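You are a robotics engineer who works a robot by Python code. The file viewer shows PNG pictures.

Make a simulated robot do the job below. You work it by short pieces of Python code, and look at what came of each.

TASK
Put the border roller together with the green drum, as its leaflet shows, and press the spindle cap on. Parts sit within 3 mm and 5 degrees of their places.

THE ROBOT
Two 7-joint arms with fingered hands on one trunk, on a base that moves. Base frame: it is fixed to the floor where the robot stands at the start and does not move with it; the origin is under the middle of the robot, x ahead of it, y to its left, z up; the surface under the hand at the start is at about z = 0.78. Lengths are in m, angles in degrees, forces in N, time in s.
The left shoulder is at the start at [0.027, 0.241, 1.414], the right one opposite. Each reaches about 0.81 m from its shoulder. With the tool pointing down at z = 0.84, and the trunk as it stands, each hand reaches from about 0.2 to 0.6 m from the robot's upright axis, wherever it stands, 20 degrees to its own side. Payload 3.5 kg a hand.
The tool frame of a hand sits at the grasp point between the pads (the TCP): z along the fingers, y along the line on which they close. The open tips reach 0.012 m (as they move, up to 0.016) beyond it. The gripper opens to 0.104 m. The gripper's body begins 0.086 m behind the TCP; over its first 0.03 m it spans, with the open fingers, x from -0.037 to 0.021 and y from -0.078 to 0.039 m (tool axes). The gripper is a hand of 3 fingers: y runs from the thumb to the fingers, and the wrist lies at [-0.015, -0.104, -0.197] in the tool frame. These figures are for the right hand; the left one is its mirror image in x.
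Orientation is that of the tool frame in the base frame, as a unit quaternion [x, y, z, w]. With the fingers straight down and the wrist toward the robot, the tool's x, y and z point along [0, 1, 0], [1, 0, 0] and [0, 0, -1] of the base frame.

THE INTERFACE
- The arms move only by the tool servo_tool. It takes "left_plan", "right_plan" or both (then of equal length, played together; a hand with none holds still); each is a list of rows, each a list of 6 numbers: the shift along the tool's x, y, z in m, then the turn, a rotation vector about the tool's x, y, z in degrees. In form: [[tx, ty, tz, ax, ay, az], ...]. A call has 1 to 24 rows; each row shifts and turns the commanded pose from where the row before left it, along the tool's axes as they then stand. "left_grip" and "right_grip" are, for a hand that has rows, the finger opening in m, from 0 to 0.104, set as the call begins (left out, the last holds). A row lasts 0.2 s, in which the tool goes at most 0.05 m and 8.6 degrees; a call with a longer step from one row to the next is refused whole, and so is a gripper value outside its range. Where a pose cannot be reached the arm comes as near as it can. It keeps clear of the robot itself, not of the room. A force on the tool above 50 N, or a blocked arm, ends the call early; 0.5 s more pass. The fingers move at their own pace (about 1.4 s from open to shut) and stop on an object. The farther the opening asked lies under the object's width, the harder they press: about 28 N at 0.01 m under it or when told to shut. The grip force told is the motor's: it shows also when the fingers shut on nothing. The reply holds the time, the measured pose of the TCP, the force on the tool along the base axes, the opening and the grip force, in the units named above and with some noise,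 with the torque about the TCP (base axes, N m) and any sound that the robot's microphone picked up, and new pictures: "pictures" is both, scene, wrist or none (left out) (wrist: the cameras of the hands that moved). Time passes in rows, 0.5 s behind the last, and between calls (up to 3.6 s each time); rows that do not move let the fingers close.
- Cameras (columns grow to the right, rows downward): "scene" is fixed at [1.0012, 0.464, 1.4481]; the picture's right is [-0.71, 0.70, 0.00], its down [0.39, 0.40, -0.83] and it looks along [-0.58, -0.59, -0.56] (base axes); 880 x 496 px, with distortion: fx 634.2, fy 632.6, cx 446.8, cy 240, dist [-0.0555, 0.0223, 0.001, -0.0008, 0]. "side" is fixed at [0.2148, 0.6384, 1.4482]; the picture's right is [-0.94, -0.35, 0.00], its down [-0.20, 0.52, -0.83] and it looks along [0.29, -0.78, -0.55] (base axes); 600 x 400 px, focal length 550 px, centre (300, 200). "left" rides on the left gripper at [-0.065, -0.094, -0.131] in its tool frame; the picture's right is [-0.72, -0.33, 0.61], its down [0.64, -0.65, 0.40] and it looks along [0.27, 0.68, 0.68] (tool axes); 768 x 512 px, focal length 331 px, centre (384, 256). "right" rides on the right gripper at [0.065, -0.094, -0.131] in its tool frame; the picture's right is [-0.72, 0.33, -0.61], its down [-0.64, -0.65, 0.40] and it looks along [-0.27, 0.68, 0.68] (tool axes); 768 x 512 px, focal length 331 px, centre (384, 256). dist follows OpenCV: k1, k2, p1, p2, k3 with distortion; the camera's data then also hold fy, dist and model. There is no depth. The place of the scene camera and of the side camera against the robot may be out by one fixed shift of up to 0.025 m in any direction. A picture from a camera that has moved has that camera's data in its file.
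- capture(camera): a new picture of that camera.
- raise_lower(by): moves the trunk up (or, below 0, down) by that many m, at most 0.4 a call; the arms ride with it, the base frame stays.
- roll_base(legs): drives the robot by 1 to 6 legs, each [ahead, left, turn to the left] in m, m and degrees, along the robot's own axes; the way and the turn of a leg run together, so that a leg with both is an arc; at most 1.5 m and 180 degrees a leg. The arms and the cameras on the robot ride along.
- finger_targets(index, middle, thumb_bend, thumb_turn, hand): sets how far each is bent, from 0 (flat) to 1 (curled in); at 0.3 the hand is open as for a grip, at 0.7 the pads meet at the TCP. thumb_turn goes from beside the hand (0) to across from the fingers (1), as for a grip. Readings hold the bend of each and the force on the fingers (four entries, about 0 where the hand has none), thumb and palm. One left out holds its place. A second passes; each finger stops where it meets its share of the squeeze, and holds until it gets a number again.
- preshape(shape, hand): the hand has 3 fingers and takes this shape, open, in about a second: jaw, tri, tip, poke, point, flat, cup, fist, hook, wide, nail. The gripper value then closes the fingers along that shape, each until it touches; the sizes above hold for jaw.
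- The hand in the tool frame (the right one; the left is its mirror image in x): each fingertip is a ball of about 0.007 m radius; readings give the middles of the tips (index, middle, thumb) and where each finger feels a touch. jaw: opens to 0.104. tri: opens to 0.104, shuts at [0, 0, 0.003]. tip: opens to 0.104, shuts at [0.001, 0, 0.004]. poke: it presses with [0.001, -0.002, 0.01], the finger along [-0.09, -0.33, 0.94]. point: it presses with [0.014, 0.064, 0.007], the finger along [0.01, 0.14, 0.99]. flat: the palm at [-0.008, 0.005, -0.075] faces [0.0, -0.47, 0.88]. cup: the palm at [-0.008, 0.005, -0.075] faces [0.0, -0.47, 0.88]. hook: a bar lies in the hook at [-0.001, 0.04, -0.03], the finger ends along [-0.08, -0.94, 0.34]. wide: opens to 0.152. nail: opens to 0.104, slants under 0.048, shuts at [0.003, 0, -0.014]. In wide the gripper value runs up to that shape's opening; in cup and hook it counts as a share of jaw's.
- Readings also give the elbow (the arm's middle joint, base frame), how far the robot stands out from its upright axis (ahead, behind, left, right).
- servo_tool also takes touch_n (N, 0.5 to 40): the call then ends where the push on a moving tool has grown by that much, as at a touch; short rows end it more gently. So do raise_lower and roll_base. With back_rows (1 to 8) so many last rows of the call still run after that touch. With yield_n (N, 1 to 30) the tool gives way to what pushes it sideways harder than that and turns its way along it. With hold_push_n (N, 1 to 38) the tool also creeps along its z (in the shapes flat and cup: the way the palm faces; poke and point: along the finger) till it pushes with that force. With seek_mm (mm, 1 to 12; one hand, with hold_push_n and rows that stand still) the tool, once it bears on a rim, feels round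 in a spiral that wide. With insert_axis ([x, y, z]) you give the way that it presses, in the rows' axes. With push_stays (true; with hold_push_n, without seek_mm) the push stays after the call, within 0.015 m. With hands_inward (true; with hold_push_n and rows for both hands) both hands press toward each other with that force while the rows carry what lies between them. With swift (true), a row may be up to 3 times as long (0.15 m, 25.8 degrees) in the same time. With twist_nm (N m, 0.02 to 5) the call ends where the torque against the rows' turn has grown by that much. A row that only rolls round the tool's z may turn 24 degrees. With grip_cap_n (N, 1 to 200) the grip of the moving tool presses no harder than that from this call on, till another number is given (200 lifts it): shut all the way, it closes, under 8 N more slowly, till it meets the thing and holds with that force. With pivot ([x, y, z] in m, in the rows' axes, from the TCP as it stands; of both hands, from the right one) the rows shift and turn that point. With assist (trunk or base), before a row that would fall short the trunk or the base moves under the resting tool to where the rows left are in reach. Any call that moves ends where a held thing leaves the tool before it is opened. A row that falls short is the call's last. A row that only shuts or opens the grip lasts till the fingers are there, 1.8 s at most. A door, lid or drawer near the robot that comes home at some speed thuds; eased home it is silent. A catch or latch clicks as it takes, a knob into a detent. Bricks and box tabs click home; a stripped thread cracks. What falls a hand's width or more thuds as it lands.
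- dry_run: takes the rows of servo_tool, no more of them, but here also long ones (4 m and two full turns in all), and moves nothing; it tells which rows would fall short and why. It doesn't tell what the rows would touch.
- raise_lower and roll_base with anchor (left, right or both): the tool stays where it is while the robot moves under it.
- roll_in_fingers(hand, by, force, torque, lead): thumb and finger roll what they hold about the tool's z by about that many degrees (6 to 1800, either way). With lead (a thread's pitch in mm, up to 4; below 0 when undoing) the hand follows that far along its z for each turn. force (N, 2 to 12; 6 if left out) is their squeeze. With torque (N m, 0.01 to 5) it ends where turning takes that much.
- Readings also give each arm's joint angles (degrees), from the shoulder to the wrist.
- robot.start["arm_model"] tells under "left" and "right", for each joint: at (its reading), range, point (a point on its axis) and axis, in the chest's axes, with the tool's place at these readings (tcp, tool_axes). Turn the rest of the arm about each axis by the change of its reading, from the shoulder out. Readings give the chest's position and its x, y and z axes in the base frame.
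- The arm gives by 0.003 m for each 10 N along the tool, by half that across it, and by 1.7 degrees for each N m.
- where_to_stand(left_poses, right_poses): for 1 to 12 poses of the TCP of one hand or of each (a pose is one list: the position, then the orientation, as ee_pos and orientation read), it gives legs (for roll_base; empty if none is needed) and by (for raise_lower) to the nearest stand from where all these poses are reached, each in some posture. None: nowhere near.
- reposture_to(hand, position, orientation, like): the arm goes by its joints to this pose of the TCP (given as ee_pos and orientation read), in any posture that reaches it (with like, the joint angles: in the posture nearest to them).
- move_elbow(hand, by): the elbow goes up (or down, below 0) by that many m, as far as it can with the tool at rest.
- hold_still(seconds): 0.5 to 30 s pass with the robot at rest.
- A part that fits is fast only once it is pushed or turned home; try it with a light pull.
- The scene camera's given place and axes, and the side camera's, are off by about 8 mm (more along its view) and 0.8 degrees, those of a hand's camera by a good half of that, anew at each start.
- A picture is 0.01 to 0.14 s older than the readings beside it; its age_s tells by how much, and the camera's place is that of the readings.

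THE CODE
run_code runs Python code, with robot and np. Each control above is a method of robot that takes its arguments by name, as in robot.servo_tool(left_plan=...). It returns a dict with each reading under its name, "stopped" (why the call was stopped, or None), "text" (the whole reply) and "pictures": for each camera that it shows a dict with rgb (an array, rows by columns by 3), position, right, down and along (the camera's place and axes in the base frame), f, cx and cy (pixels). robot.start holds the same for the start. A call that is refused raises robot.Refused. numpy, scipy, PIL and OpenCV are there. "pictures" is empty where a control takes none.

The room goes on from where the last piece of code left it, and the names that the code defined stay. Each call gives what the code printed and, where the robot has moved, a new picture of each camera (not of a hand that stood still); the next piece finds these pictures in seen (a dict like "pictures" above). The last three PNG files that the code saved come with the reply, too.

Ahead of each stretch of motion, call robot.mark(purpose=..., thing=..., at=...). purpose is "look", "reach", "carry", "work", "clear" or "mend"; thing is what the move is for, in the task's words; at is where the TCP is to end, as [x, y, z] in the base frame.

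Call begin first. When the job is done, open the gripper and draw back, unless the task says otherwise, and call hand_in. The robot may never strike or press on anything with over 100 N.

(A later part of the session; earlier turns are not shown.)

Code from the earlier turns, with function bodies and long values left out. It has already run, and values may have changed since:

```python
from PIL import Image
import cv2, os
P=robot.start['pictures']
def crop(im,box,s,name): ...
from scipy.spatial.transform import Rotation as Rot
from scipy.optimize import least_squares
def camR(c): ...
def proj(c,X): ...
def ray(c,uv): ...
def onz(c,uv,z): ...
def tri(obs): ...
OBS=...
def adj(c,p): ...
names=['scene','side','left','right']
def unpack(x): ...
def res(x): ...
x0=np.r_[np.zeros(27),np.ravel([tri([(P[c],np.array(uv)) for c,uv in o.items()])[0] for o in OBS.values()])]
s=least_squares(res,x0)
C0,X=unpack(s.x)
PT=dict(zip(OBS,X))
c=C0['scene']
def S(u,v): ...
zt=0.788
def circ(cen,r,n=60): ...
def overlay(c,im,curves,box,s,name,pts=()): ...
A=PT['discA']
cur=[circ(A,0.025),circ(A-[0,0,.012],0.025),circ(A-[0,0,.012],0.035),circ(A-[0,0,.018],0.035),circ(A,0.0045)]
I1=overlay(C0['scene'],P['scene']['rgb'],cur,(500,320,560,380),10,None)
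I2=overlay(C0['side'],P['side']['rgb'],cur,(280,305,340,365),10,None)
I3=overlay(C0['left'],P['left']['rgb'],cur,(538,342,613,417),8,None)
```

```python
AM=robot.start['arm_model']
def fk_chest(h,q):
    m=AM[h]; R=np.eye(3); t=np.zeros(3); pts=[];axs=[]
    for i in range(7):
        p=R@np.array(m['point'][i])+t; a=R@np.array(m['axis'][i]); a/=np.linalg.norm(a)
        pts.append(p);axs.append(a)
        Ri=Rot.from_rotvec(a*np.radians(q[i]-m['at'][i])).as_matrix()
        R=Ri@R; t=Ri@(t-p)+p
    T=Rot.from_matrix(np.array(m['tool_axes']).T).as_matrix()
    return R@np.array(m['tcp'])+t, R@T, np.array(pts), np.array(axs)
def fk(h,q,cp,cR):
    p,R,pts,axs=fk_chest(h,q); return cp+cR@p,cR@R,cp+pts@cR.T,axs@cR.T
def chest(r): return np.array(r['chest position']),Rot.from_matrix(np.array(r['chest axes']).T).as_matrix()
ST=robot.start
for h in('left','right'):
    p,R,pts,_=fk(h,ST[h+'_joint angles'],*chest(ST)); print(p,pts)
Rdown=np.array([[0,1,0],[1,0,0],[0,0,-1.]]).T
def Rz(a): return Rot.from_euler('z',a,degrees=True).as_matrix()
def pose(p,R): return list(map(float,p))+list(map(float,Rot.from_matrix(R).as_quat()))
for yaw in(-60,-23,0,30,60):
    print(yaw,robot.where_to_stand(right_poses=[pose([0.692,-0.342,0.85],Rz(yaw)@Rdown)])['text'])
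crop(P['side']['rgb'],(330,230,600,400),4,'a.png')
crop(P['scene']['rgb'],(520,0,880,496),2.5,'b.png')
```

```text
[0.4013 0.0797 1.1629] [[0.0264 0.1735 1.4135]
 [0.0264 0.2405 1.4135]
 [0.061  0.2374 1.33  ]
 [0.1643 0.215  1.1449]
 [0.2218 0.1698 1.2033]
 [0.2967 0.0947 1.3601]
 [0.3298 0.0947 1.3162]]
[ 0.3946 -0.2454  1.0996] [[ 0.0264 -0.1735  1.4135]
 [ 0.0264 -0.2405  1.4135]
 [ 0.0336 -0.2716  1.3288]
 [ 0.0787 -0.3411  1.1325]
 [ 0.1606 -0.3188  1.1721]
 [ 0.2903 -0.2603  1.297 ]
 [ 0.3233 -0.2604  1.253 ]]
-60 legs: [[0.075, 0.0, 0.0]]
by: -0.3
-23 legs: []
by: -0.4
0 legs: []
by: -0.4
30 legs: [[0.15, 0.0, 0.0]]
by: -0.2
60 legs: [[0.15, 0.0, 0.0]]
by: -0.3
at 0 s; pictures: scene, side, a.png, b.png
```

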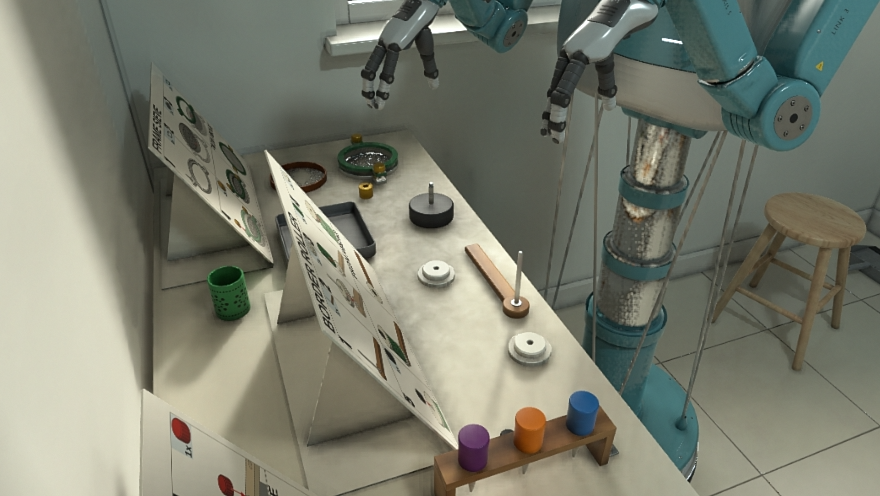

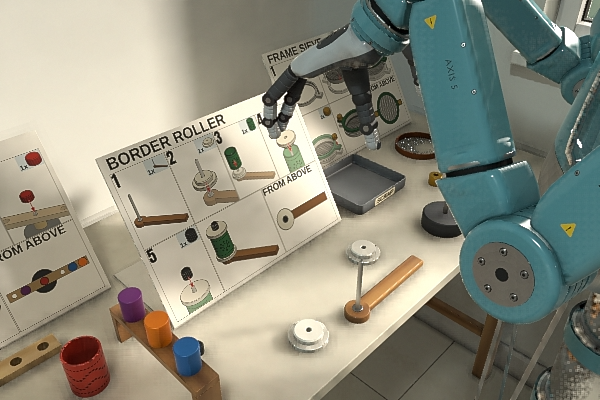

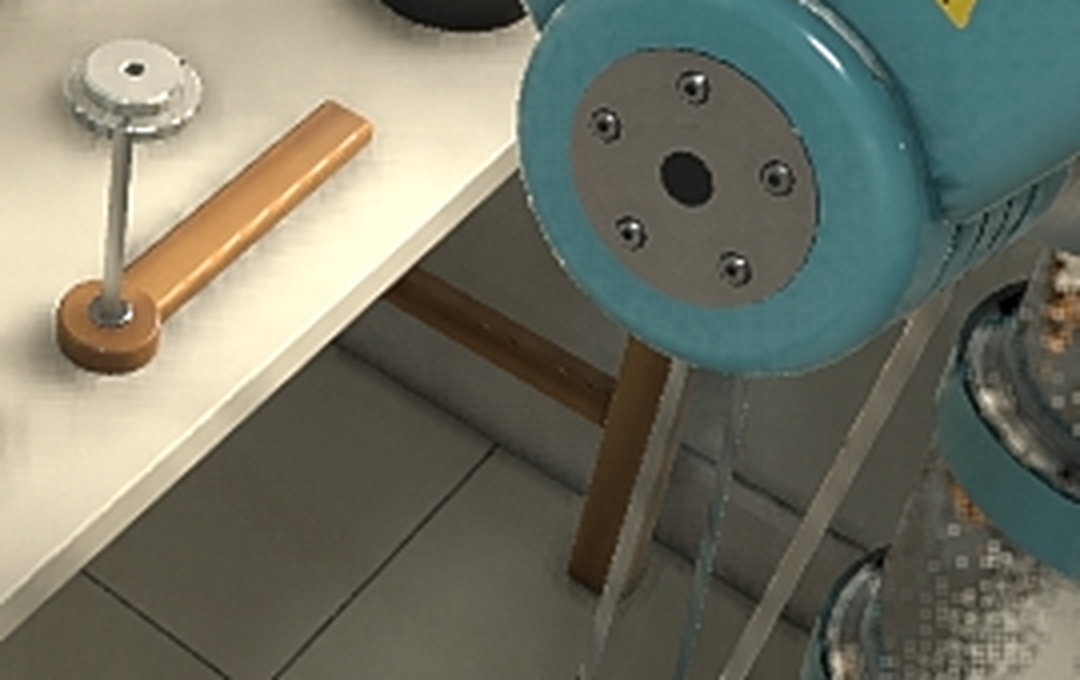

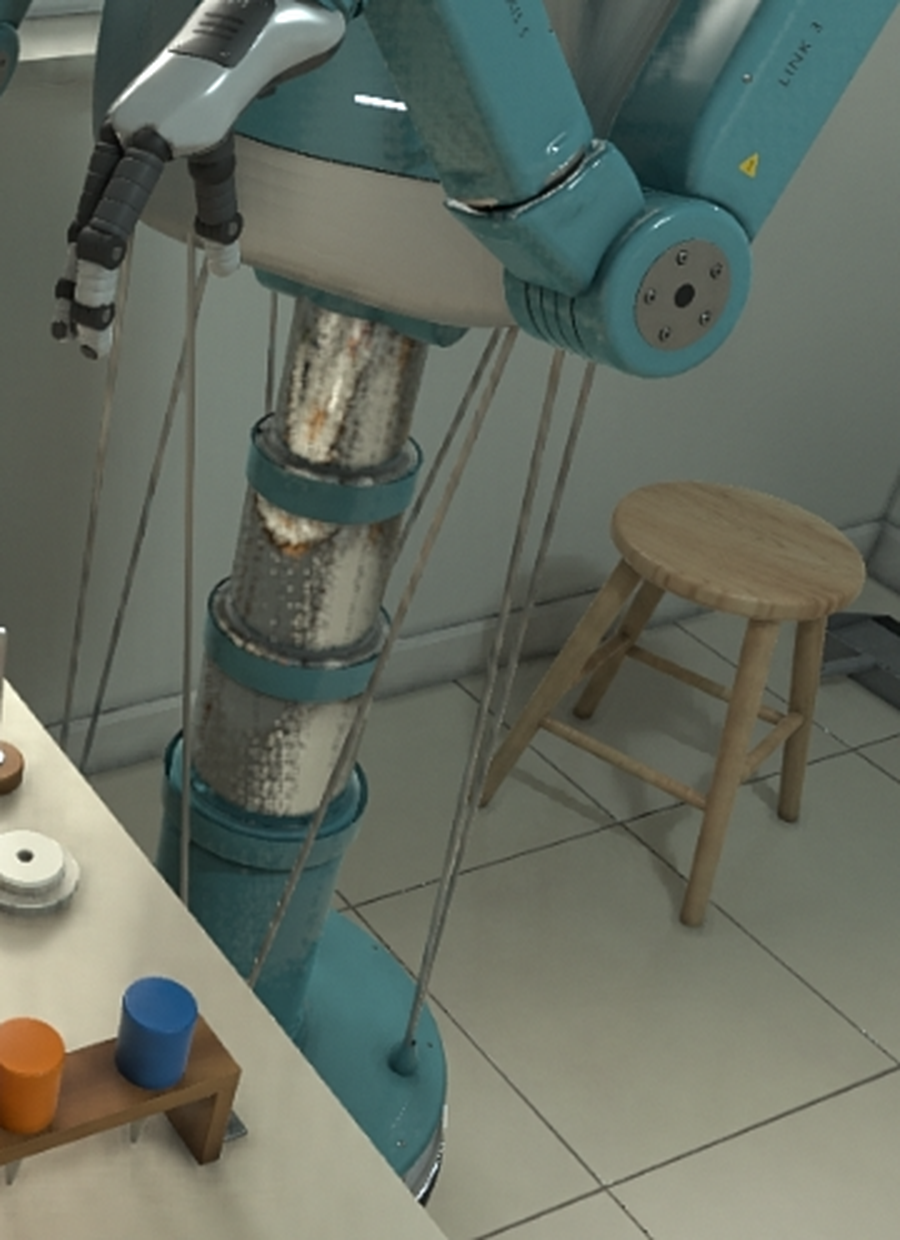

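```python
d=PT['lf_bl']-PT['lf_br']; Wv=np.array([d[0],d[1],0]);Wv/=np.linalg.norm(Wv); Uv=np.array([Wv[1],-Wv[0],0]); TA=np.degrees(np.arctan2(Uv[1],Uv[0])); print(TA)
def uw(p): p=np.array(p); return np.array([p@Uv,p@Wv,p[2]])
def xy(u,w,z): return u*Uv+w*Wv+[0,0,z]
for k in PT: print(k,uw(PT[k]))
c=C0['scene']
for n,p in dict(drum=[0.692,-0.342,0.85],TR=[0.5933,-0.3286,1.047],strut=[0.6589,-0.2583,.788],sBL=[0.5797,-0.4006,.788],sTL=[0.7137,-0.4642,1.047],sTR=[0.5436,-0.847,1.047],back=[0.8502,-0.2897,.788],back2=[0.6366,-0.7806,.788],fr=[0.0024,-0.6697,.788],fl=[0.4652,0.3619,.788]).items(): print(n,uw(p))
for uv in[(105,20),(150,185)]:
    v=ray(c,uv)
    for w in(-0.63,-0.68): print(uv,uw(c['position']+v*(w-c['position']@Wv)/(v@Wv)))
print('floor wall',uw(onz(c,(520+300/2.5,690/2.5),0)),uw(onz(C0['side'],(330+500/4,230+447/4),0)),'leg',uw(onz(C0['side'],(330+600/4,230+590/4),0)))
```

```text
-23.490173139675306
discA [0.3609 0.2193 0.8041]
discB [ 0.4284 -0.0029  0.8058]
sp_top [0.3374 0.1254 0.9016]
sp_base [0.3369 0.1252 0.8001]
lf_bl [0.5267 0.3599 0.7911]
lf_br [ 0.5267 -0.0541  0.7941]
lf_tl [0.677  0.36   1.0474]
purple [0.5377 0.4136 0.8933]
orange [0.4681 0.414  0.8932]
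blue [0.3986 0.4146 0.8938]
cap [0.4632 0.3604 0.7968]
above [0.5573 0.0759 0.8477]
hole4 [0.6268 0.0041 0.9695]
cap5 [0.5604 0.3019 0.8517]
drum [ 0.771  -0.0378  0.85  ]
TR [ 0.6751 -0.0649  1.047 ]
strut [0.7073 0.0257 0.788 ]
sBL [ 0.6913 -0.1363  0.788 ]
sTL [ 0.8396 -0.1413  1.047 ]
sTR [ 0.8362 -0.5601  1.047 ]
back [0.8952 0.0732 0.788 ]
back2 [ 0.895  -0.4622  0.788 ]
fr [ 0.2691 -0.6132  0.788 ]
fl [0.2824 0.5173 0.788 ]
(105, 20) [ 0.9101 -0.63    1.1233]
(105, 20) [ 0.9162 -0.68    1.1116]
(150, 185) [ 0.9139 -0.63    0.7404]
(150, 185) [ 0.9202 -0.68    0.7156]
floor wall [-0.652  -0.6932  0.    ] [ 0.4772 -0.6402  0.    ] leg [ 0.3402 -0.5643  0.    ]
at 0 s; pictures: none, as the robot has not moved
```

```python
ZT=0.787
def rect_pts(a,b,c_,n=24,m=18):
    a,b,c_=map(np.array,(a,b,c_)); return a,b-a,c_-a
LEAF=[(xy(.527,-.062,ZT),xy(.527,.36,ZT),xy(.677,-.062,1.047)),(xy(.691,-.56,ZT),xy(.691,-.138,ZT),xy(.84,-.56,1.047)),
      (xy(.707,.024,ZT),xy(.707,.028,ZT),xy(.635,.024,.975))]
def d_rect(Pn,r):
    a,b,c_=r; e1=b-a;e2=c_-a
    s=np.clip((Pn-a)@e1/(e1@e1),0,1); t=np.clip((Pn-a)@e2/(e2@e2),0,1)
    return np.linalg.norm(Pn-a-s[:,None]*e1-t[:,None]*e2,axis=1)
def seg(a,b,r0,r1,n):
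    t=np.linspace(0,1,n)[:,None]; return np.c_[np.array(a)*(1-t)+np.array(b)*t, r0*(1-t)+r1*t]
def hand_sph(h,op=0.08):
    y=op/2+.007
    S_=np.vstack([seg([.007,y,.003],[.009,y+.008,-.04],.009,.012,3),seg([.009,y+.008,-.04],[.008,.025,-.09],.012,.015,3),
      seg([-.011,y,.003],[-.014,y+.008,-.04],.009,.012,3),seg([-.014,y+.008,-.04],[-.016,.025,-.09],.012,.015,3),
      seg([0,-y,.003],[0,-y-.008,-.04],.009,.013,3),seg([0,-y-.008,-.04],[-.005,-.055,-.1],.013,.018,3),
      seg([-.008,.012,-.105],[-.015,-.07,-.155],.03,.04,4),[[-.015,-.104,-.197,.052]],[[.068,-.10,-.14,.028]]])
    if h=='left': S_[:,0]*=-1
    return S_
def body_sph(h,q,cp,cR,op=.08):
    p,R,pts,ax=fk(h,q,cp,cR); H=hand_sph(h,op); H=np.c_[p+H[:,:3]@R.T,H[:,3]]
    return np.vstack([H,seg(pts[5],pts[3],.05,.06,8),seg(pts[3],pts[1],.07,.055,6)]),p,R,pts
def clear(Sp):
    Pn=Sp[:,:3]; D=np.min([d_rect(Pn,r) for r in LEAF]+[0.912-Pn@Uv],axis=0)-Sp[:,3]
    return D
def chest_at(x,y,hd,z): return np.array([x,y,z])+Rz(hd)@[0.0064,0,0],Rz(hd)@chest(ST)[1]
DR=np.array([0.692,-0.342,ZT+0.07])
def lims(h): return np.array(AM[h]['range'])
def search(ub,tiltmax,seed,hd_fix=None,z_fix=None):
    rng=np.random.default_rng(seed); L=lims('right')
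    def f(x):
        q=x[:7]; b=xy(ub,x[7],0); cp,cR=chest_at(b[0],b[1],x[8],x[9])
        Sp,p,R,pts=body_sph('right',q,cp,cR); D=clear(Sp)
        tilt=np.degrees(np.arccos(-R[2,2]))
        return np.r_[(p-(DR-[0,0,.015]))*300,np.maximum(0,.06-D)*30,max(0,tilt-tiltmax)*.5,R[2,1]*30*0.3,R[2,0]*30*0.3,x[7]*1,x[8]*.004,(x[9]-1.414)*1,max(0,25-q[3])*.1]
    lo=np.r_[L[:,0]+8,-.3,-60,1.2];hi=np.r_[L[:,1]-8,.2,70,1.6]
    x0=np.clip(np.r_[60,20,0,40,0,-30,0,-.1,20,1.3]+rng.normal(size=10)*np.r_[20,20,40,10,50,30,50,.05,20,.05],lo+1e-3,hi-1e-3)
    s=least_squares(f,x0,bounds=(lo,hi),x_scale=np.r_[[30]*7,.1,30,.1],max_nfev=80); x=s.x
    b=xy(ub,x[7],0); cp,cR=chest_at(b[0],b[1],x[8],x[9]); Sp,p,R,pts=body_sph('right',x[:7],cp,cR);D=clear(Sp)
    return s.cost,x,D.min(),D.argmin(),R,p,pts
for ub in(0.0,0.06):
  for tm in(5,25):
    rs=sorted([search(ub,tm,i) for i in range(5)],key=lambda r:r[0])
    for r in rs[:2]: print(ub,tm,round(r[0],2),r[1].round(2),'clr',round(r[2],3),r[3],'yaw',np.degrees(np.arctan2(r[4][1,1],r[4][0,1])).round(),'z',r[4][:,2].round(2),'err',(r[5]-DR).round(3))
```

```text
0.0 5 3.68 [ 51.13  37.7  -10.67  22.55  64.06 -50.94 -62.    -0.15  29.48   1.25] clr 0.018 23 yaw 44.0 z [ 0.08 -0.04 -1.  ] err [-0.     0.001 -0.015]
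0.0 5 3.73 [ 48.56  33.83   4.73  31.24  49.92 -57.65 -59.62  -0.12  24.9    1.23] clr 0.017 23 yaw 42.0 z [ 0.09 -0.01 -1.  ] err [-0.     0.001 -0.015]
0.0 25 3.74 [ 52.97  33.02   1.98  24.31  50.84 -55.71 -62.55  -0.11  23.97   1.24] clr 0.016 23 yaw 42.0 z [ 0.08 -0.02 -1.  ] err [-0.     0.001 -0.015]
0.0 25 3.78 [ 49.15  34.16   7.25  23.74  50.95 -53.36 -64.53  -0.12  26.67   1.26] clr 0.015 23 yaw 41.0 z [ 0.08 -0.01 -1.  ] err [-0.     0.001 -0.015]
0.06 5 3.52 [ 48.72  24.69 -15.06  31.81  55.35 -49.69 -53.4   -0.14  17.53   1.28] clr 0.016 23 yaw 44.0 z [ 0.06 -0.04 -1.  ] err [-0.     0.001 -0.015]
0.06 5 3.52 [ 53.21  28.32 -41.34  23.48  81.85 -40.41 -57.54  -0.16  19.66   1.3 ] clr 0.018 23 yaw 45.0 z [ 0.07 -0.05 -1.  ] err [-0.     0.001 -0.015]
0.06 25 3.54 [ 51.76  26.1  -28.45  24.04  70.22 -43.58 -57.81  -0.14  18.1    1.3 ] clr 0.017 23 yaw 44.0 z [ 0.07 -0.04 -1.  ] err [-0.     0.001 -0.015]
0.06 25 3.56 [ 50.75  24.37 -20.16  25.74  61.72 -45.12 -54.71  -0.14  17.55   1.29] clr 0.014 23 yaw 42.0 z [ 0.06 -0.02 -1.  ] err [-0.     0.001 -0.015]
at 0 s; pictures: none, as the robot has not moved
```

```python
def Rtool(yaw,pitch=0,roll=0): return Rz(yaw)@Rdown@Rot.from_euler('x',pitch,degrees=True).as_matrix()@Rot.from_euler('y',roll,degrees=True).as_matrix()
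H=hand_sph('right')
for pitch in(-25,-15,0,15):
  for roll in(-25,-12,0,12,25):
    out=[]
    for yaw in range(-30,121,15):
        R=Rtool(yaw,pitch,roll); Sp=np.c_[DR-[0,0,.015]+H[:,:3]@R.T,H[:,3]]; D=clear(Sp); out.append('%4d/%2d'%(D.min()*1000,D.argmin()))
    print('%4d %4d'%(pitch,roll),*out)
print(list(range(-30,121,15)))
print(Rtool(0,15,0)[:,2],Rtool(0,0,15)[:,2])
```

```text
-25  -25  -34/21  -22/21  -25/21  -22/23  -14/23   28/16   11/16   -6/17  -36/22  -25/20   -8/22
 -25  -12  -20/21  -24/21  -24/23  -26/23    6/23   17/16   -1/20  -28/21  -36/22   -8/23  -37/22
 -25    0  -24/21  -23/23  -27/23  -11/23   17/20   -4/20  -27/21  -41/22  -25/23  -33/22  -62/22
 -25   12  -20/23  -27/23  -24/23   12/19   -7/20  -30/20  -42/22  -10/23  -31/22  -63/22  -84/22
 -25   25  -27/23  -27/23    1/19  -14/19  -36/20  -40/22   -3/23  -31/22  -66/22  -90/22 -102/22
 -15  -25  -39/22  -24/22  -19/21  -26/23  -24/23   18/23   20/16    7/17  -15/21  -51/22  -17/22
 -15  -12  -27/22  -21/22  -25/23  -26/23   -5/23   26/16    8/21  -15/21  -44/22  -27/23  -16/22
 -15    0  -22/22  -23/22  -27/23  -22/23   16/23    4/20  -18/21  -45/22  -26/22  -16/22  -41/22
 -15   12  -20/22  -25/23  -24/23    5/23   -6/20  -23/21  -49/22  -20/22  -27/23  -47/22  -64/22
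 -15   25  -23/23  -23/23    0/19  -15/20  -35/20  -47/22  -10/22  -28/22  -57/22  -77/22  -85/22
   0  -25  -43/22  -45/22  -36/22  -35/22  -31/22   -4/22   22/22   26/16   10/21  -10/22  -38/22
   0  -12  -51/22  -45/22  -46/22  -31/22  -23/23    8/23   25/21    9/21  -11/22  -34/22  -34/22
   0    0  -46/22  -45/22  -19/22  -18/23   -6/23   13/21    0/21  -22/22  -38/22  -22/22  -20/23
   0   12  -31/22  -10/23  -12/23   -5/23   -1/21  -15/21  -37/22  -41/22  -13/22  -23/23  -27/22
   0   25   -7/23   -7/23   -3/20  -15/20  -34/21  -50/22  -22/22  -22/22  -41/22  -51/22  -52/22
  15  -25   -2/22  -20/22  -34/22  -42/22  -45/22  -42/22  -24/22   -1/22   20/22   28/22    2/23
  15  -12   -3/22   -9/22  -12/22  -11/23  -16/23  -13/23    9/23   29/22   29/22   20/22    5/23
  15    0   -7/22   -3/22    3/23   -2/23   -3/23    2/23   19/23   19/22   19/22   24/22    4/23
  15   12   -7/22   12/22   11/23   10/23    4/22   -5/22   -4/22    6/22   17/22   13/22   14/23
  15   25    5/19    0/20   -6/21  -19/21  -36/22  -37/22  -10/22  -15/22  -22/22  -21/22  -13/22
[-30, -15, 0, 15, 30, 45, 60, 75, 90, 105, 120]
[-0.2588  0.     -0.9659] [ 0.      0.2588 -0.9659]
at 0 s; pictures: none, as the robot has not moved
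```

```python
from scipy.interpolate import PchipInterpolator, CubicSpline
from scipy.spatial.transform import RotationSpline, Slerp
LAST=dict(ST); LOG=[]
def upd(r):
    global LAST
    LAST={**LAST,**{k:v for k,v in r.items() if k!='pictures'}}; LOG.append(r); return r
def cur(h): return np.array(LAST[h+'_ee_pos']),Rot.from_quat(LAST[h+'_orientation']).as_matrix()
def path(p0,R0,way,n=None,v=0.035,wv=6.5,ease=True):
    ps=np.array([p0]+[np.array(w[0],float) for w in way]); Rs=Rot.from_matrix([R0]+[w[1] for w in way])
    dl=np.linalg.norm(np.diff(ps,axis=0),axis=1)/v; da=np.degrees((Rs[:-1].inv()*Rs[1:]).magnitude())/wv
    s=np.r_[0,np.cumsum(np.maximum(np.maximum(dl,da),1e-3))]
    fp=PchipInterpolator(s,ps); fr=Slerp(s,Rs)
    N=n or max(2,int(np.ceil(s[-1]))+(1 if ease else 0))
    while True:
        vv=np.ones(N)
        if ease and N>=4: vv[0]=.55;vv[-1]=.4;vv[-2]=.8
        t=np.r_[0,np.cumsum(vv)]; t=np.clip(t/t[-1]*s[-1],0,s[-1])
        Pp=fp(t);RR=fr(t).as_matrix()
        rows=[list(RR[i].T@(Pp[i+1]-Pp[i]))+list(Rot.from_matrix(RR[i].T@RR[i+1]).as_rotvec(degrees=True)) for i in range(N)]
        a=np.array(rows)
        if np.linalg.norm(a[:,:3],axis=1).max()<0.0495 and np.linalg.norm(a[:,3:],axis=1).max()<8.5: break
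        N+=1
    return [[float(x) for x in r] for r in rows],Pp,RR
def rows_to(h,way,**k): return path(*cur(h),way,**k)[0]
def show(r,h=None):
    keys=['ee_pos','orientation','ft_force','torque','width','gripper_force','finger forces','fingertips','joint angles','elbow']
    print('t',r.get('t'),'stopped',r.get('stopped'),'chest',r.get('chest position'),'base',r.get('robot x, y, heading'))
    for hh in ([h] if h else ['left','right']):
        print(hh,{k:r.get(hh+'_'+k) for k in keys})
    known=tuple(['left_','right_','t:','trunk travel','robot x','stands out','chest '])
    for l in r['text'].split('\n'):
        if not l.startswith(known) or 'touch' in l: print('  >',l)
def go(h,way,grip=None,n=None,v=0.035,wv=6.5,ease=True,quiet=False,**kw):
    rows=rows_to(h,way,n=n,v=v,wv=wv,ease=ease); a={h+'_plan':rows}
    if grip is not None: a[h+'_grip']=grip
    r=upd(robot.servo_tool(**a,**kw))
    if not quiet: show(r,h)
    return r
def dry(h,way,**k):
    r=robot.dry_run(**{h+'_plan':rows_to(h,way,**k)}); print(r['text']); return r
B=PT['discB']; SPT=PT['sp_top']
R1=Rtool(10)
dry('right',[([B[0],B[1],0.90],R1),([B[0],B[1],0.81],R1)])
dry('right',[([B[0],B[1],0.90],R1),([SPT[0],SPT[1],0.94],R1),([SPT[0],SPT[1],0.82],R1)])
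```

```text
every row is in reach
right fingertips at the last pose, as now bent (base frame): [[0.448, -0.157, 0.807], [0.452, -0.174, 0.806], [0.334, -0.183, 0.808]]
every row is in reach
right fingertips at the last pose, as now bent (base frame): [[0.416, -0.004, 0.817], [0.42, -0.02, 0.816], [0.302, -0.03, 0.818]]
at 0 s; pictures: scene, side
```

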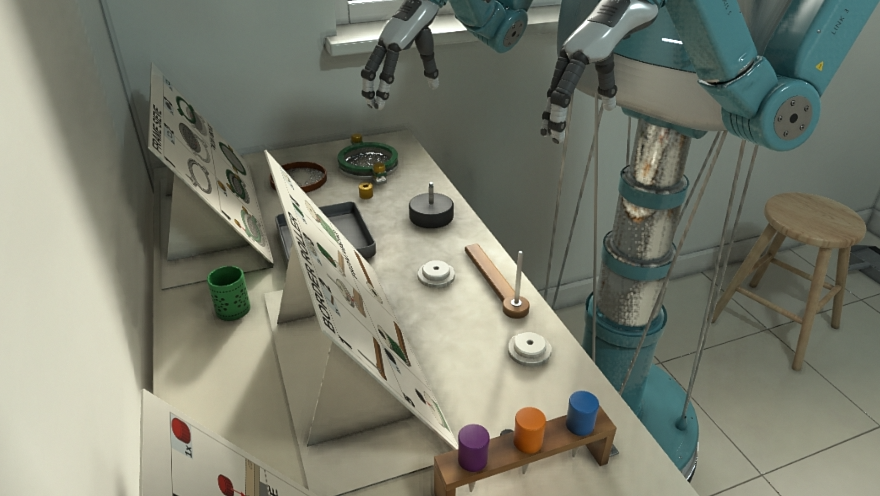

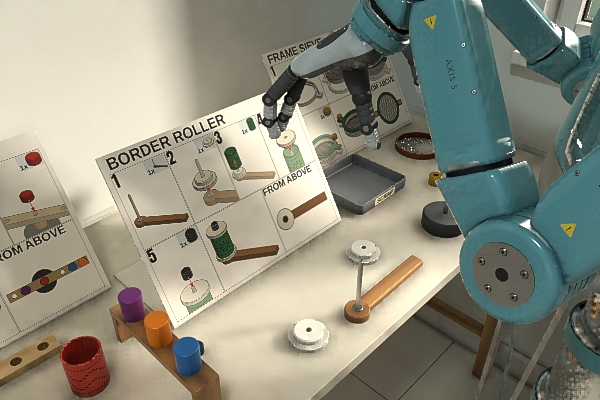

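```python
robot.mark(purpose='reach',thing='lower end disc',at=[float(B[0]),float(B[1]),0.81])
r=go('right',[([B[0],B[1],0.93],R1),([B[0],B[1],0.85],R1)],grip=0.06)
```

```text
t 2.2 stopped None chest [0.0064, -0.0, 1.4139] base [0.0015, -0.0025, -0.3]
right {'ee_pos': [0.3923, -0.1733, 0.8505], 'orientation': [0.643, 0.766, 0.0, -0.001], 'ft_force': [0.0, 0.8, 0.1], 'torque': [0.0, 0.01, -0.01], 'width': 0.0595, 'gripper_force': 0.1, 'finger forces': [0.0, 0.0, 0.0, 0.0, 0.0, 0.0], 'fingertips': [[0.0063, 0.0359, 0.0038], [-0.0107, 0.0368, 0.004], [-0.0002, -0.0375, 0.0023]], 'joint angles': [-2.0, 12.8, -21.1, 89.1, 1.9, -45.6, 14.8], 'elbow': [0.0373, -0.2979, 1.1151]}
  > right joints allow a turn about the tool's z of: [20.0, -130.0]
at 2 s; pictures: scene, right, side
```

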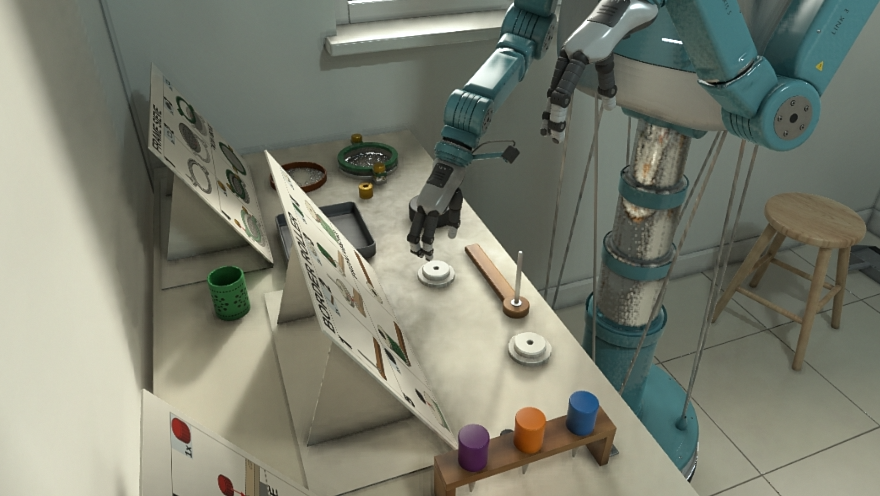

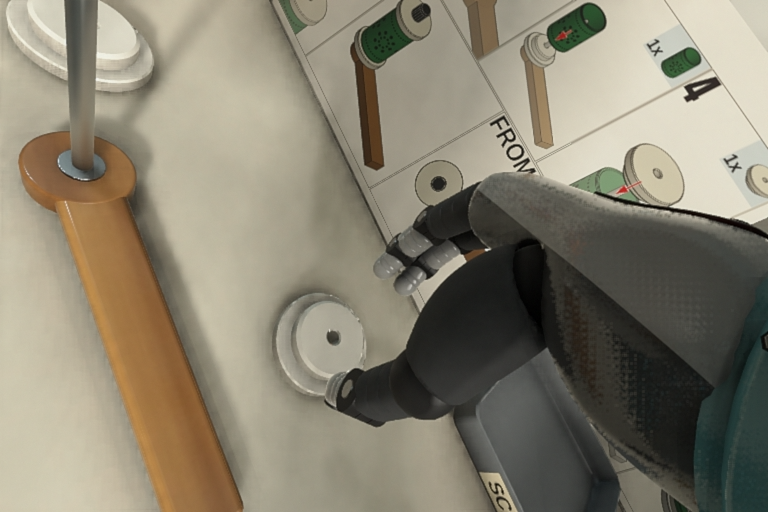

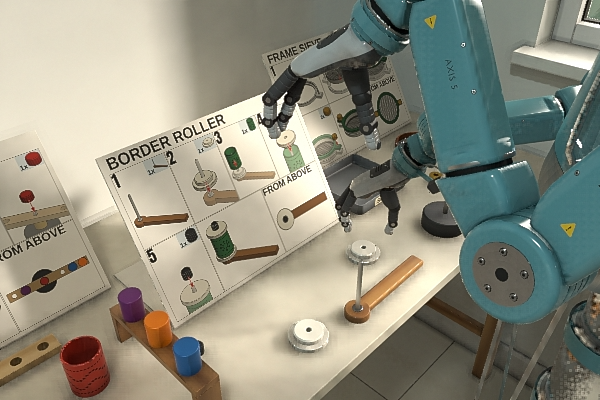

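```python
V={}; V[1]=dict(seen); HP={1:dict(LAST)}
def tips(h,st=None):
    st=st or LAST; p=np.array(st[h+'_ee_pos']);R=Rot.from_quat(st[h+'_orientation']).as_matrix(); return p+np.array(st[h+'_fingertips'])@R.T
def ball(c,cen,r):
    v=cen-c['position'];v/=np.linalg.norm(v);a=np.cross(v,[0.1,0.2,1]);a/=np.linalg.norm(a);b=np.cross(v,a);t=np.linspace(0,6.2832,40)[:,None]
    return cen+r*(a*np.cos(t)+b*np.sin(t))
def disc(cen,hb=.010,hf=.006,rb=.0235,rf=.033):
    cen=np.array(cen); return [circ(cen,rb),circ(cen-[0,0,hb],rb),circ(cen-[0,0,hb],rf),circ(cen-[0,0,hb+hf],rf),circ(cen,.0045)]
c=V[1]['right']; T=tips('right')
overlay(c,c['rgb'],disc(B)+[ball(c,t,.007) for t in T],(260,220,480,440),5,'a.png')
I1=overlay(C0['scene'],V[1]['scene']['rgb'],[ball(C0['scene'],t,.007) for t in T]+[ball(C0['scene'],c['position'],.007)],(395,130,535,300),6,None)
I2=overlay(C0['side'],V[1]['side']['rgb'],[ball(C0['side'],t,.007) for t in T],(320,110,460,280),6,None)
Image.fromarray(np.hstack([I1,I2])).save('b.png')
crop(c['rgb'],(0,0,200,220),5,'c.png')
```

```text
at 2 s; pictures: a.png, b.png, c.png
```

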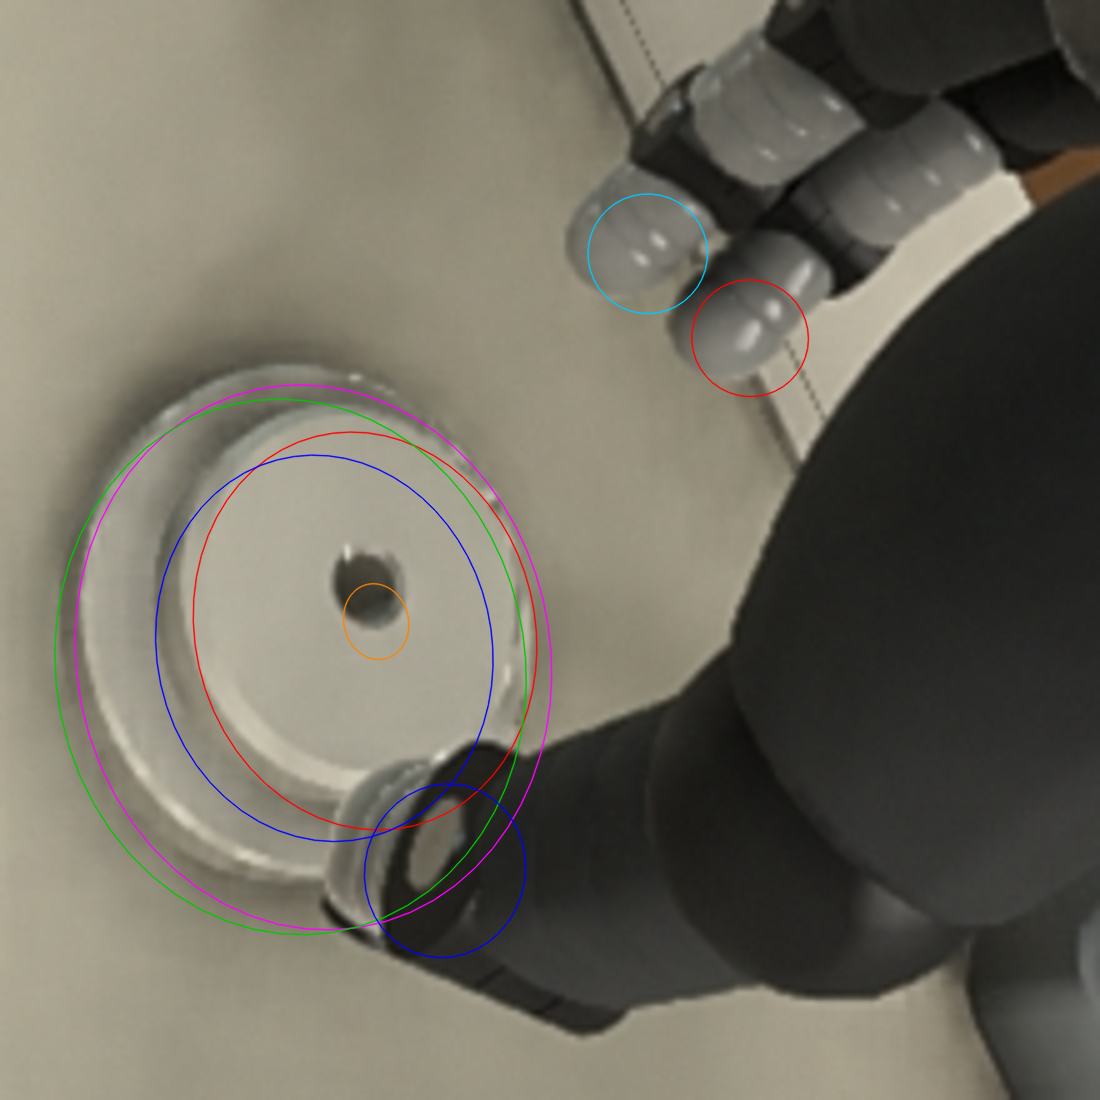

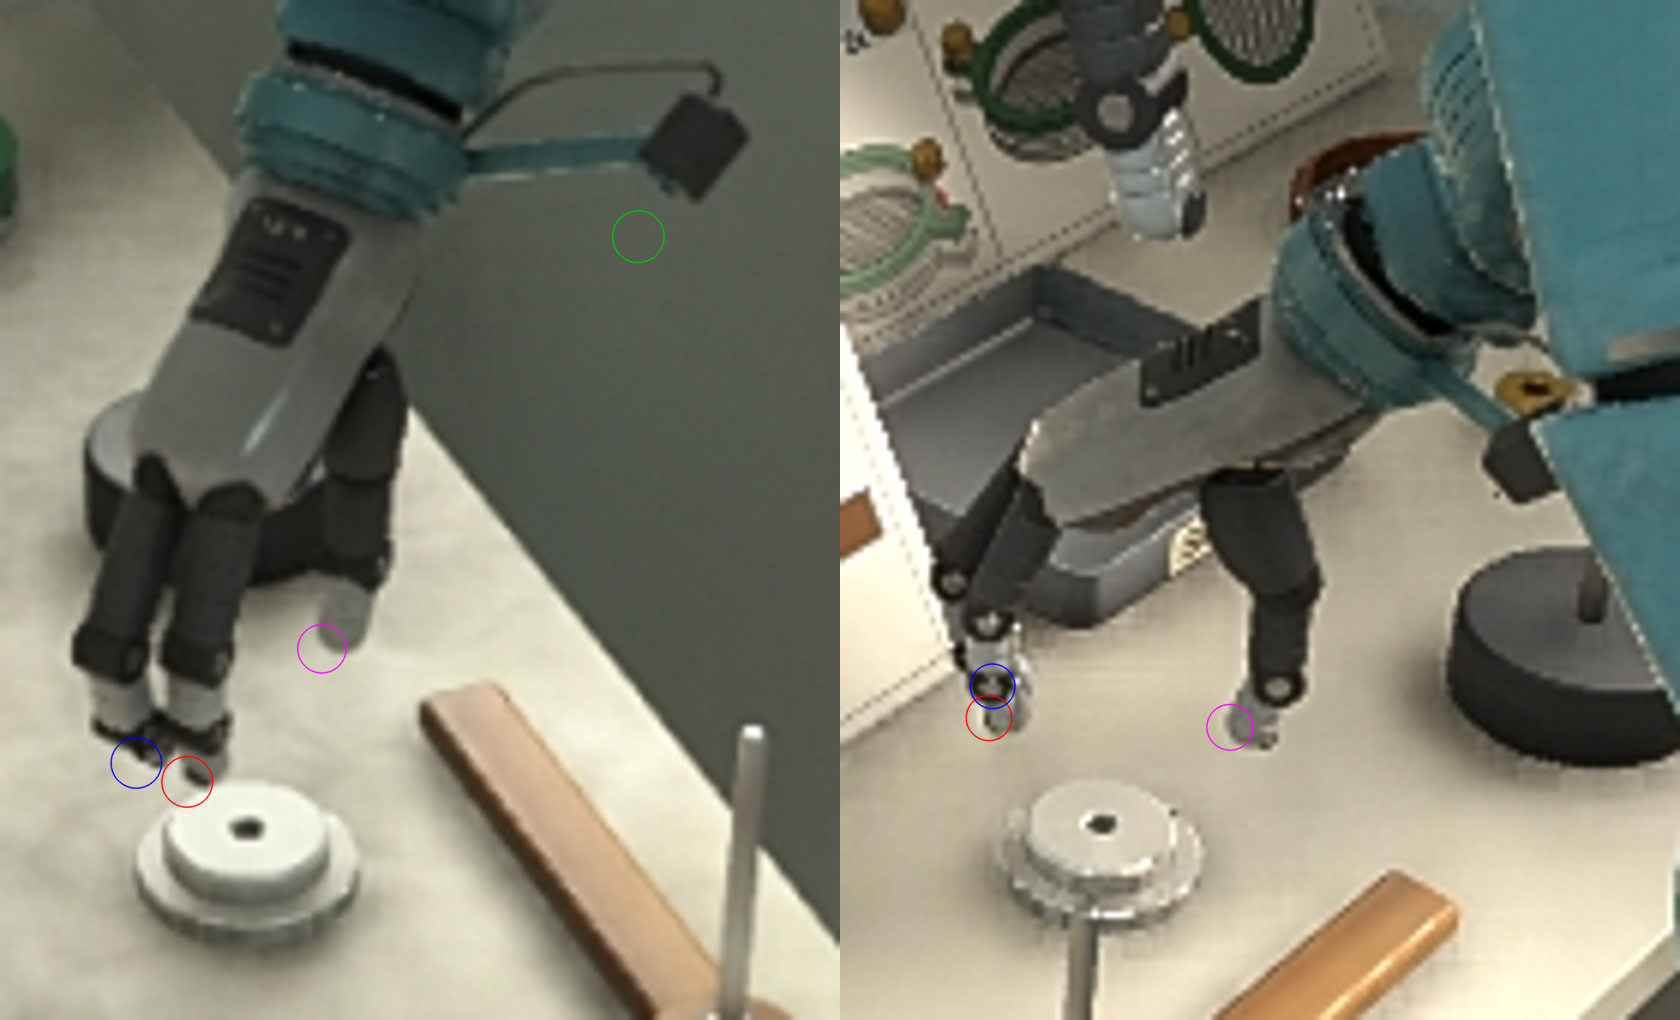

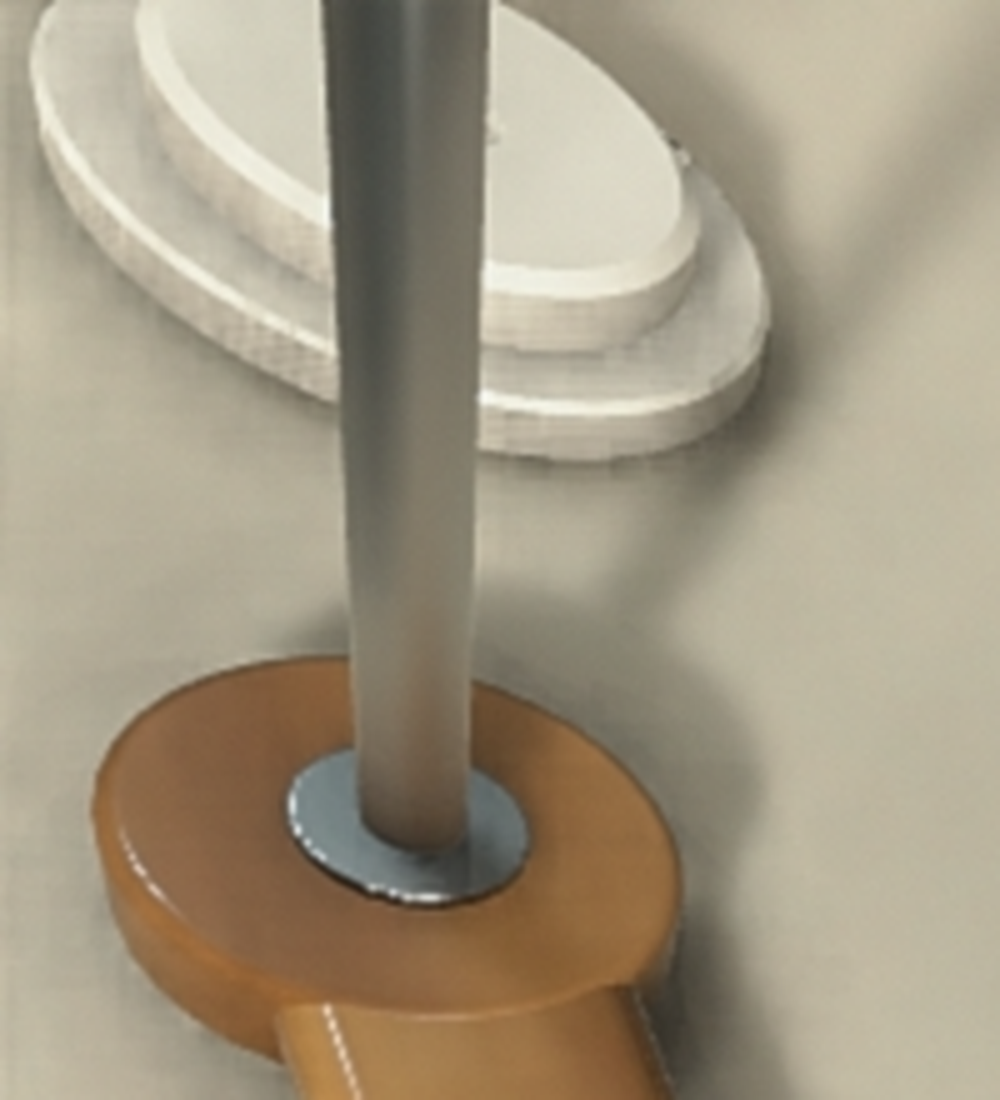

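```python
V[0]=P; HP[0]=dict(ST)
O=[]  # (view,cam,name,uv,sigma)
for k,o in OBS.items():
    for cn,uv in o.items(): O.append((0,cn,k,uv,0.6 if k!='cap' else 1.0))
O+=[(1,'right','discB',(333.6,337.8),.6),(1,'right','sp_base',(81.8,164.6),.8),(1,'right','above',(438.5,183.5),.8),(1,'right','hole4',(657.5,173),.8)]
KN=[] # known points
T=tips('right',HP[1])
KN+=[(1,'right',T[0],(385.6,267),1.5),(1,'right',T[1],(405.6,284.4),1.5),(1,'scene',T[0],(429.2,257.5),1.),(1,'scene',T[2],(452,235),1.),(1,'side',T[0],(347.5,228.7),1.),(1,'side',T[2],(388.7,230.3),1.)]
T=tips('right',HP[0])
KN+=[(0,'right',T[0],(90+1068/3.5,857/3.5),1.5),(0,'right',T[1],(90+1135/3.5,915/3.5),1.5),(0,'scene',T[0],(130+992/4,50+218/4),1.),(0,'side',T[0],(80+738/3.8,80+200/3.8),1.),(0,'side',T[2],(80+1113/3.8,80+240/3.8),1.2)]
def adjc(c,p):
    d=dict(c); R0=camR(c); R=R0@Rot.from_rotvec(p[3:6]).as_matrix()
    d['position']=c['position']+R0@p[:3]; d['right'],d['down'],d['along']=R.T; return d
CAL=np.zeros(27)
def cal(c,n,x=None):
    x=CAL if x is None else x; i=names.index(n); d=adjc(c,x[6*i:6*i+6])
    if i<2: d['position']=d['position']+x[24:27]
    return d
EXTRA=[]
def BA(verbose=True):
    global CAL,PT
    keys=sorted({o[2] for o in O}); 
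    X0=[PT[k] if k in PT else tri([(cal(V[o[0]][o[1]],o[1]),np.array(o[3])) for o in O if o[2]==k])[0] for k in keys]
    def res(x):
        X=dict(zip(keys,x[27:].reshape(-1,3))); cache={}; r=[]
        def C(v,n):
            if (v,n) not in cache: cache[v,n]=cal(V[v][n],n,x)
            return cache[v,n]
        for v,n,k,uv,sg in O: r+=list((proj(C(v,n),X[k])[0]-uv)/sg)
        for v,n,p,uv,sg in KN: r+=list((proj(C(v,n),p)[0]-uv)/sg)
        for i in range(4):
            s=1 if i<2 else .55
            r+=list(x[6*i:6*i+3]/(np.array([.005,.005,.008])*s))+list(x[6*i+3:6*i+6]/(np.radians(.55)*s))
        r+=list(x[24:27]/.012)
        for f in EXTRA: r+=list(f(X))
        return np.array(r)
    s=least_squares(res,np.r_[CAL,np.ravel(X0)],x_scale=0.01); CAL=s.x[:27]; PT.update(dict(zip(keys,s.x[27:].reshape(-1,3))))
    if verbose:
        print('cost',s.cost); print(CAL[:24].reshape(4,6),CAL[24:])
        rr=s.fun[:2*(len(O)+len(KN))].reshape(-1,2)
        for o,e in zip(O+KN,rr):
            if np.abs(e).max()>1.5: print('  resid',o[:3],e.round(1))
EXTRA.append(lambda X:[(X['discA'][2]-X['discB'][2])/.0003,(X['lf_bl'][2]-X['lf_br'][2])/.001,*((X['sp_top'][:2]-X['sp_base'][:2])/.0003),(X['purple'][2]-X['blue'][2])/.0005])
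BA()
for k in PT: print(k,PT[k])
c=cal(V[1]['right'],'right'); T=tips('right'); B=PT['discB']
overlay(c,c['rgb'],disc(B)+[ball(c,t,.007) for t in T],(260,220,480,440),5,'a.png')
sb=PT['sp_base']
overlay(c,c['rgb'],disc(PT['discA'])+[circ(sb,.009),circ(sb,.004),circ(sb+[0,0,.04],.004),circ(sb-[0,0,.001],.021),circ(sb-[0,0,.013],.021)],(0,0,200,220),5,'b.png');
```

```text
cost 3794.48697501358
[[-0.0299 -0.0185 -0.0334 -0.0607  0.0125 -0.0283]
 [ 0.019   0.0274 -0.045   0.0175 -0.0302  0.0586]
 [-0.0141  0.004  -0.0394  0.0097 -0.0171  0.0101]
 [-0.0056  0.0043 -0.0425  0.0031  0.044   0.0022]] [-0.0378  0.0039  0.0548]
  resid (0, 'left', 'discA') [3.  0.4]
  resid (0, 'side', 'discA') [-3.6  1.6]
  resid (0, 'scene', 'discB') [ 0.1 -8. ]
  resid (0, 'side', 'discB') [-7.9  2.7]
  resid (0, 'right', 'discB') [1.1 4.5]
  resid (0, 'scene', 'sp_top') [ 6.6 -0.9]
  resid (0, 'side', 'sp_top') [-9.7  1.6]
  resid (0, 'scene', 'sp_base') [ 3.7 -6. ]
  resid (0, 'side', 'sp_base') [-4.  -2.6]
  resid (0, 'left', 'lf_bl') [ 1.1 -2.5]
  resid (0, 'right', 'lf_bl') [ 1.2 -4.1]
  resid (0, 'side', 'lf_bl') [4.1 2.5]
  resid (0, 'right', 'lf_br') [-0.5  3.1]
  resid (0, 'side', 'lf_br') [-5.1  1.2]
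  resid (0, 'side', 'lf_tl') [-1.9 11.7]
  resid (0, 'left', 'lf_tl') [-2.1 -2.3]
  resid (0, 'scene', 'lf_tl') [-1.8 -5.3]
  resid (0, 'scene', 'purple') [-1.6  0.9]
  resid (0, 'left', 'purple') [-1.9 -0.5]
  resid (0, 'side', 'purple') [3.2 2.7]
  resid (0, 'scene', 'orange') [0.2 1.6]
  resid (0, 'side', 'orange') [ 2.1 -1.3]
  resid (0, 'scene', 'blue') [1.8 1.8]
  resid (0, 'side', 'blue') [ 0.3 -4.7]
  resid (0, 'right', 'above') [-1.1  1.6]
  resid (0, 'side', 'above') [-0.8  2.6]
  resid (0, 'right', 'hole4') [2.2 2.9]
  resid (0, 'side', 'hole4') [-2.7  7.3]
  resid (0, 'right', 'cap5') [ 2.  -3.1]
  resid (0, 'side', 'cap5') [3.2 4.1]
  resid (1, 'right', 'discB') [-1.3 -2.1]
  resid (1, 'right', 'sp_base') [1.1 4.6]
  resid (1, 'right', 'above') [ 2.1 -0.7]
  resid (1, 'right', 'hole4') [ 3.  -1.1]
  resid (1, 'right', array([ 0.4266, -0.1609,  0.8467])) [-2.5 -2.6]
  resid (1, 'right', array([ 0.4304, -0.1775,  0.8464])) [-4.7 -4.9]
  resid (1, 'scene', array([ 0.4266, -0.1609,  0.8467])) [-6.8  5.2]
  resid (1, 'scene', array([ 0.3554, -0.18  ,  0.8482])) [-7.4  5.2]
  resid (1, 'side', array([ 0.4266, -0.1609,  0.8467])) [-13.5   6.5]
  resid (1, 'side', array([ 0.3554, -0.18  ,  0.8482])) [-17.7   4.3]
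  resid (0, 'right', array([ 0.4532, -0.2386,  1.0968])) [-3.6 -1. ]
  resid (0, 'right', array([ 0.4545, -0.2555,  1.0964])) [-6.1 -3.2]
  resid (0, 'scene', array([ 0.4532, -0.2386,  1.0968])) [-1.7 14.9]
  resid (0, 'side', array([ 0.4532, -0.2386,  1.0968])) [ 54.4 -29.8]
  resid (0, 'side', array([ 0.3368, -0.2456,  1.0982])) [ 14.5 -31.3]
discA [0.4055 0.0671 0.8111]
discB [ 0.379  -0.1749  0.8109]
sp_top [ 0.341  -0.0132  0.9125]
sp_base [ 0.3413 -0.0121  0.8105]
lf_bl [0.6272 0.1286 0.8069]
lf_br [ 0.449  -0.2637  0.8086]
lf_tl [0.766  0.0632 1.0833]
purple [0.6562 0.1772 0.9199]
orange [0.5887 0.2068 0.9193]
blue [0.5213 0.2367 0.9193]
cap [0.5753 0.1653 0.7928]
above [ 0.5272 -0.1519  0.8706]
hole4 [ 0.5559 -0.2463  1.    ]
cap5 [0.6297 0.0588 0.8734]
at 2 s; pictures: a.png, b.png
```

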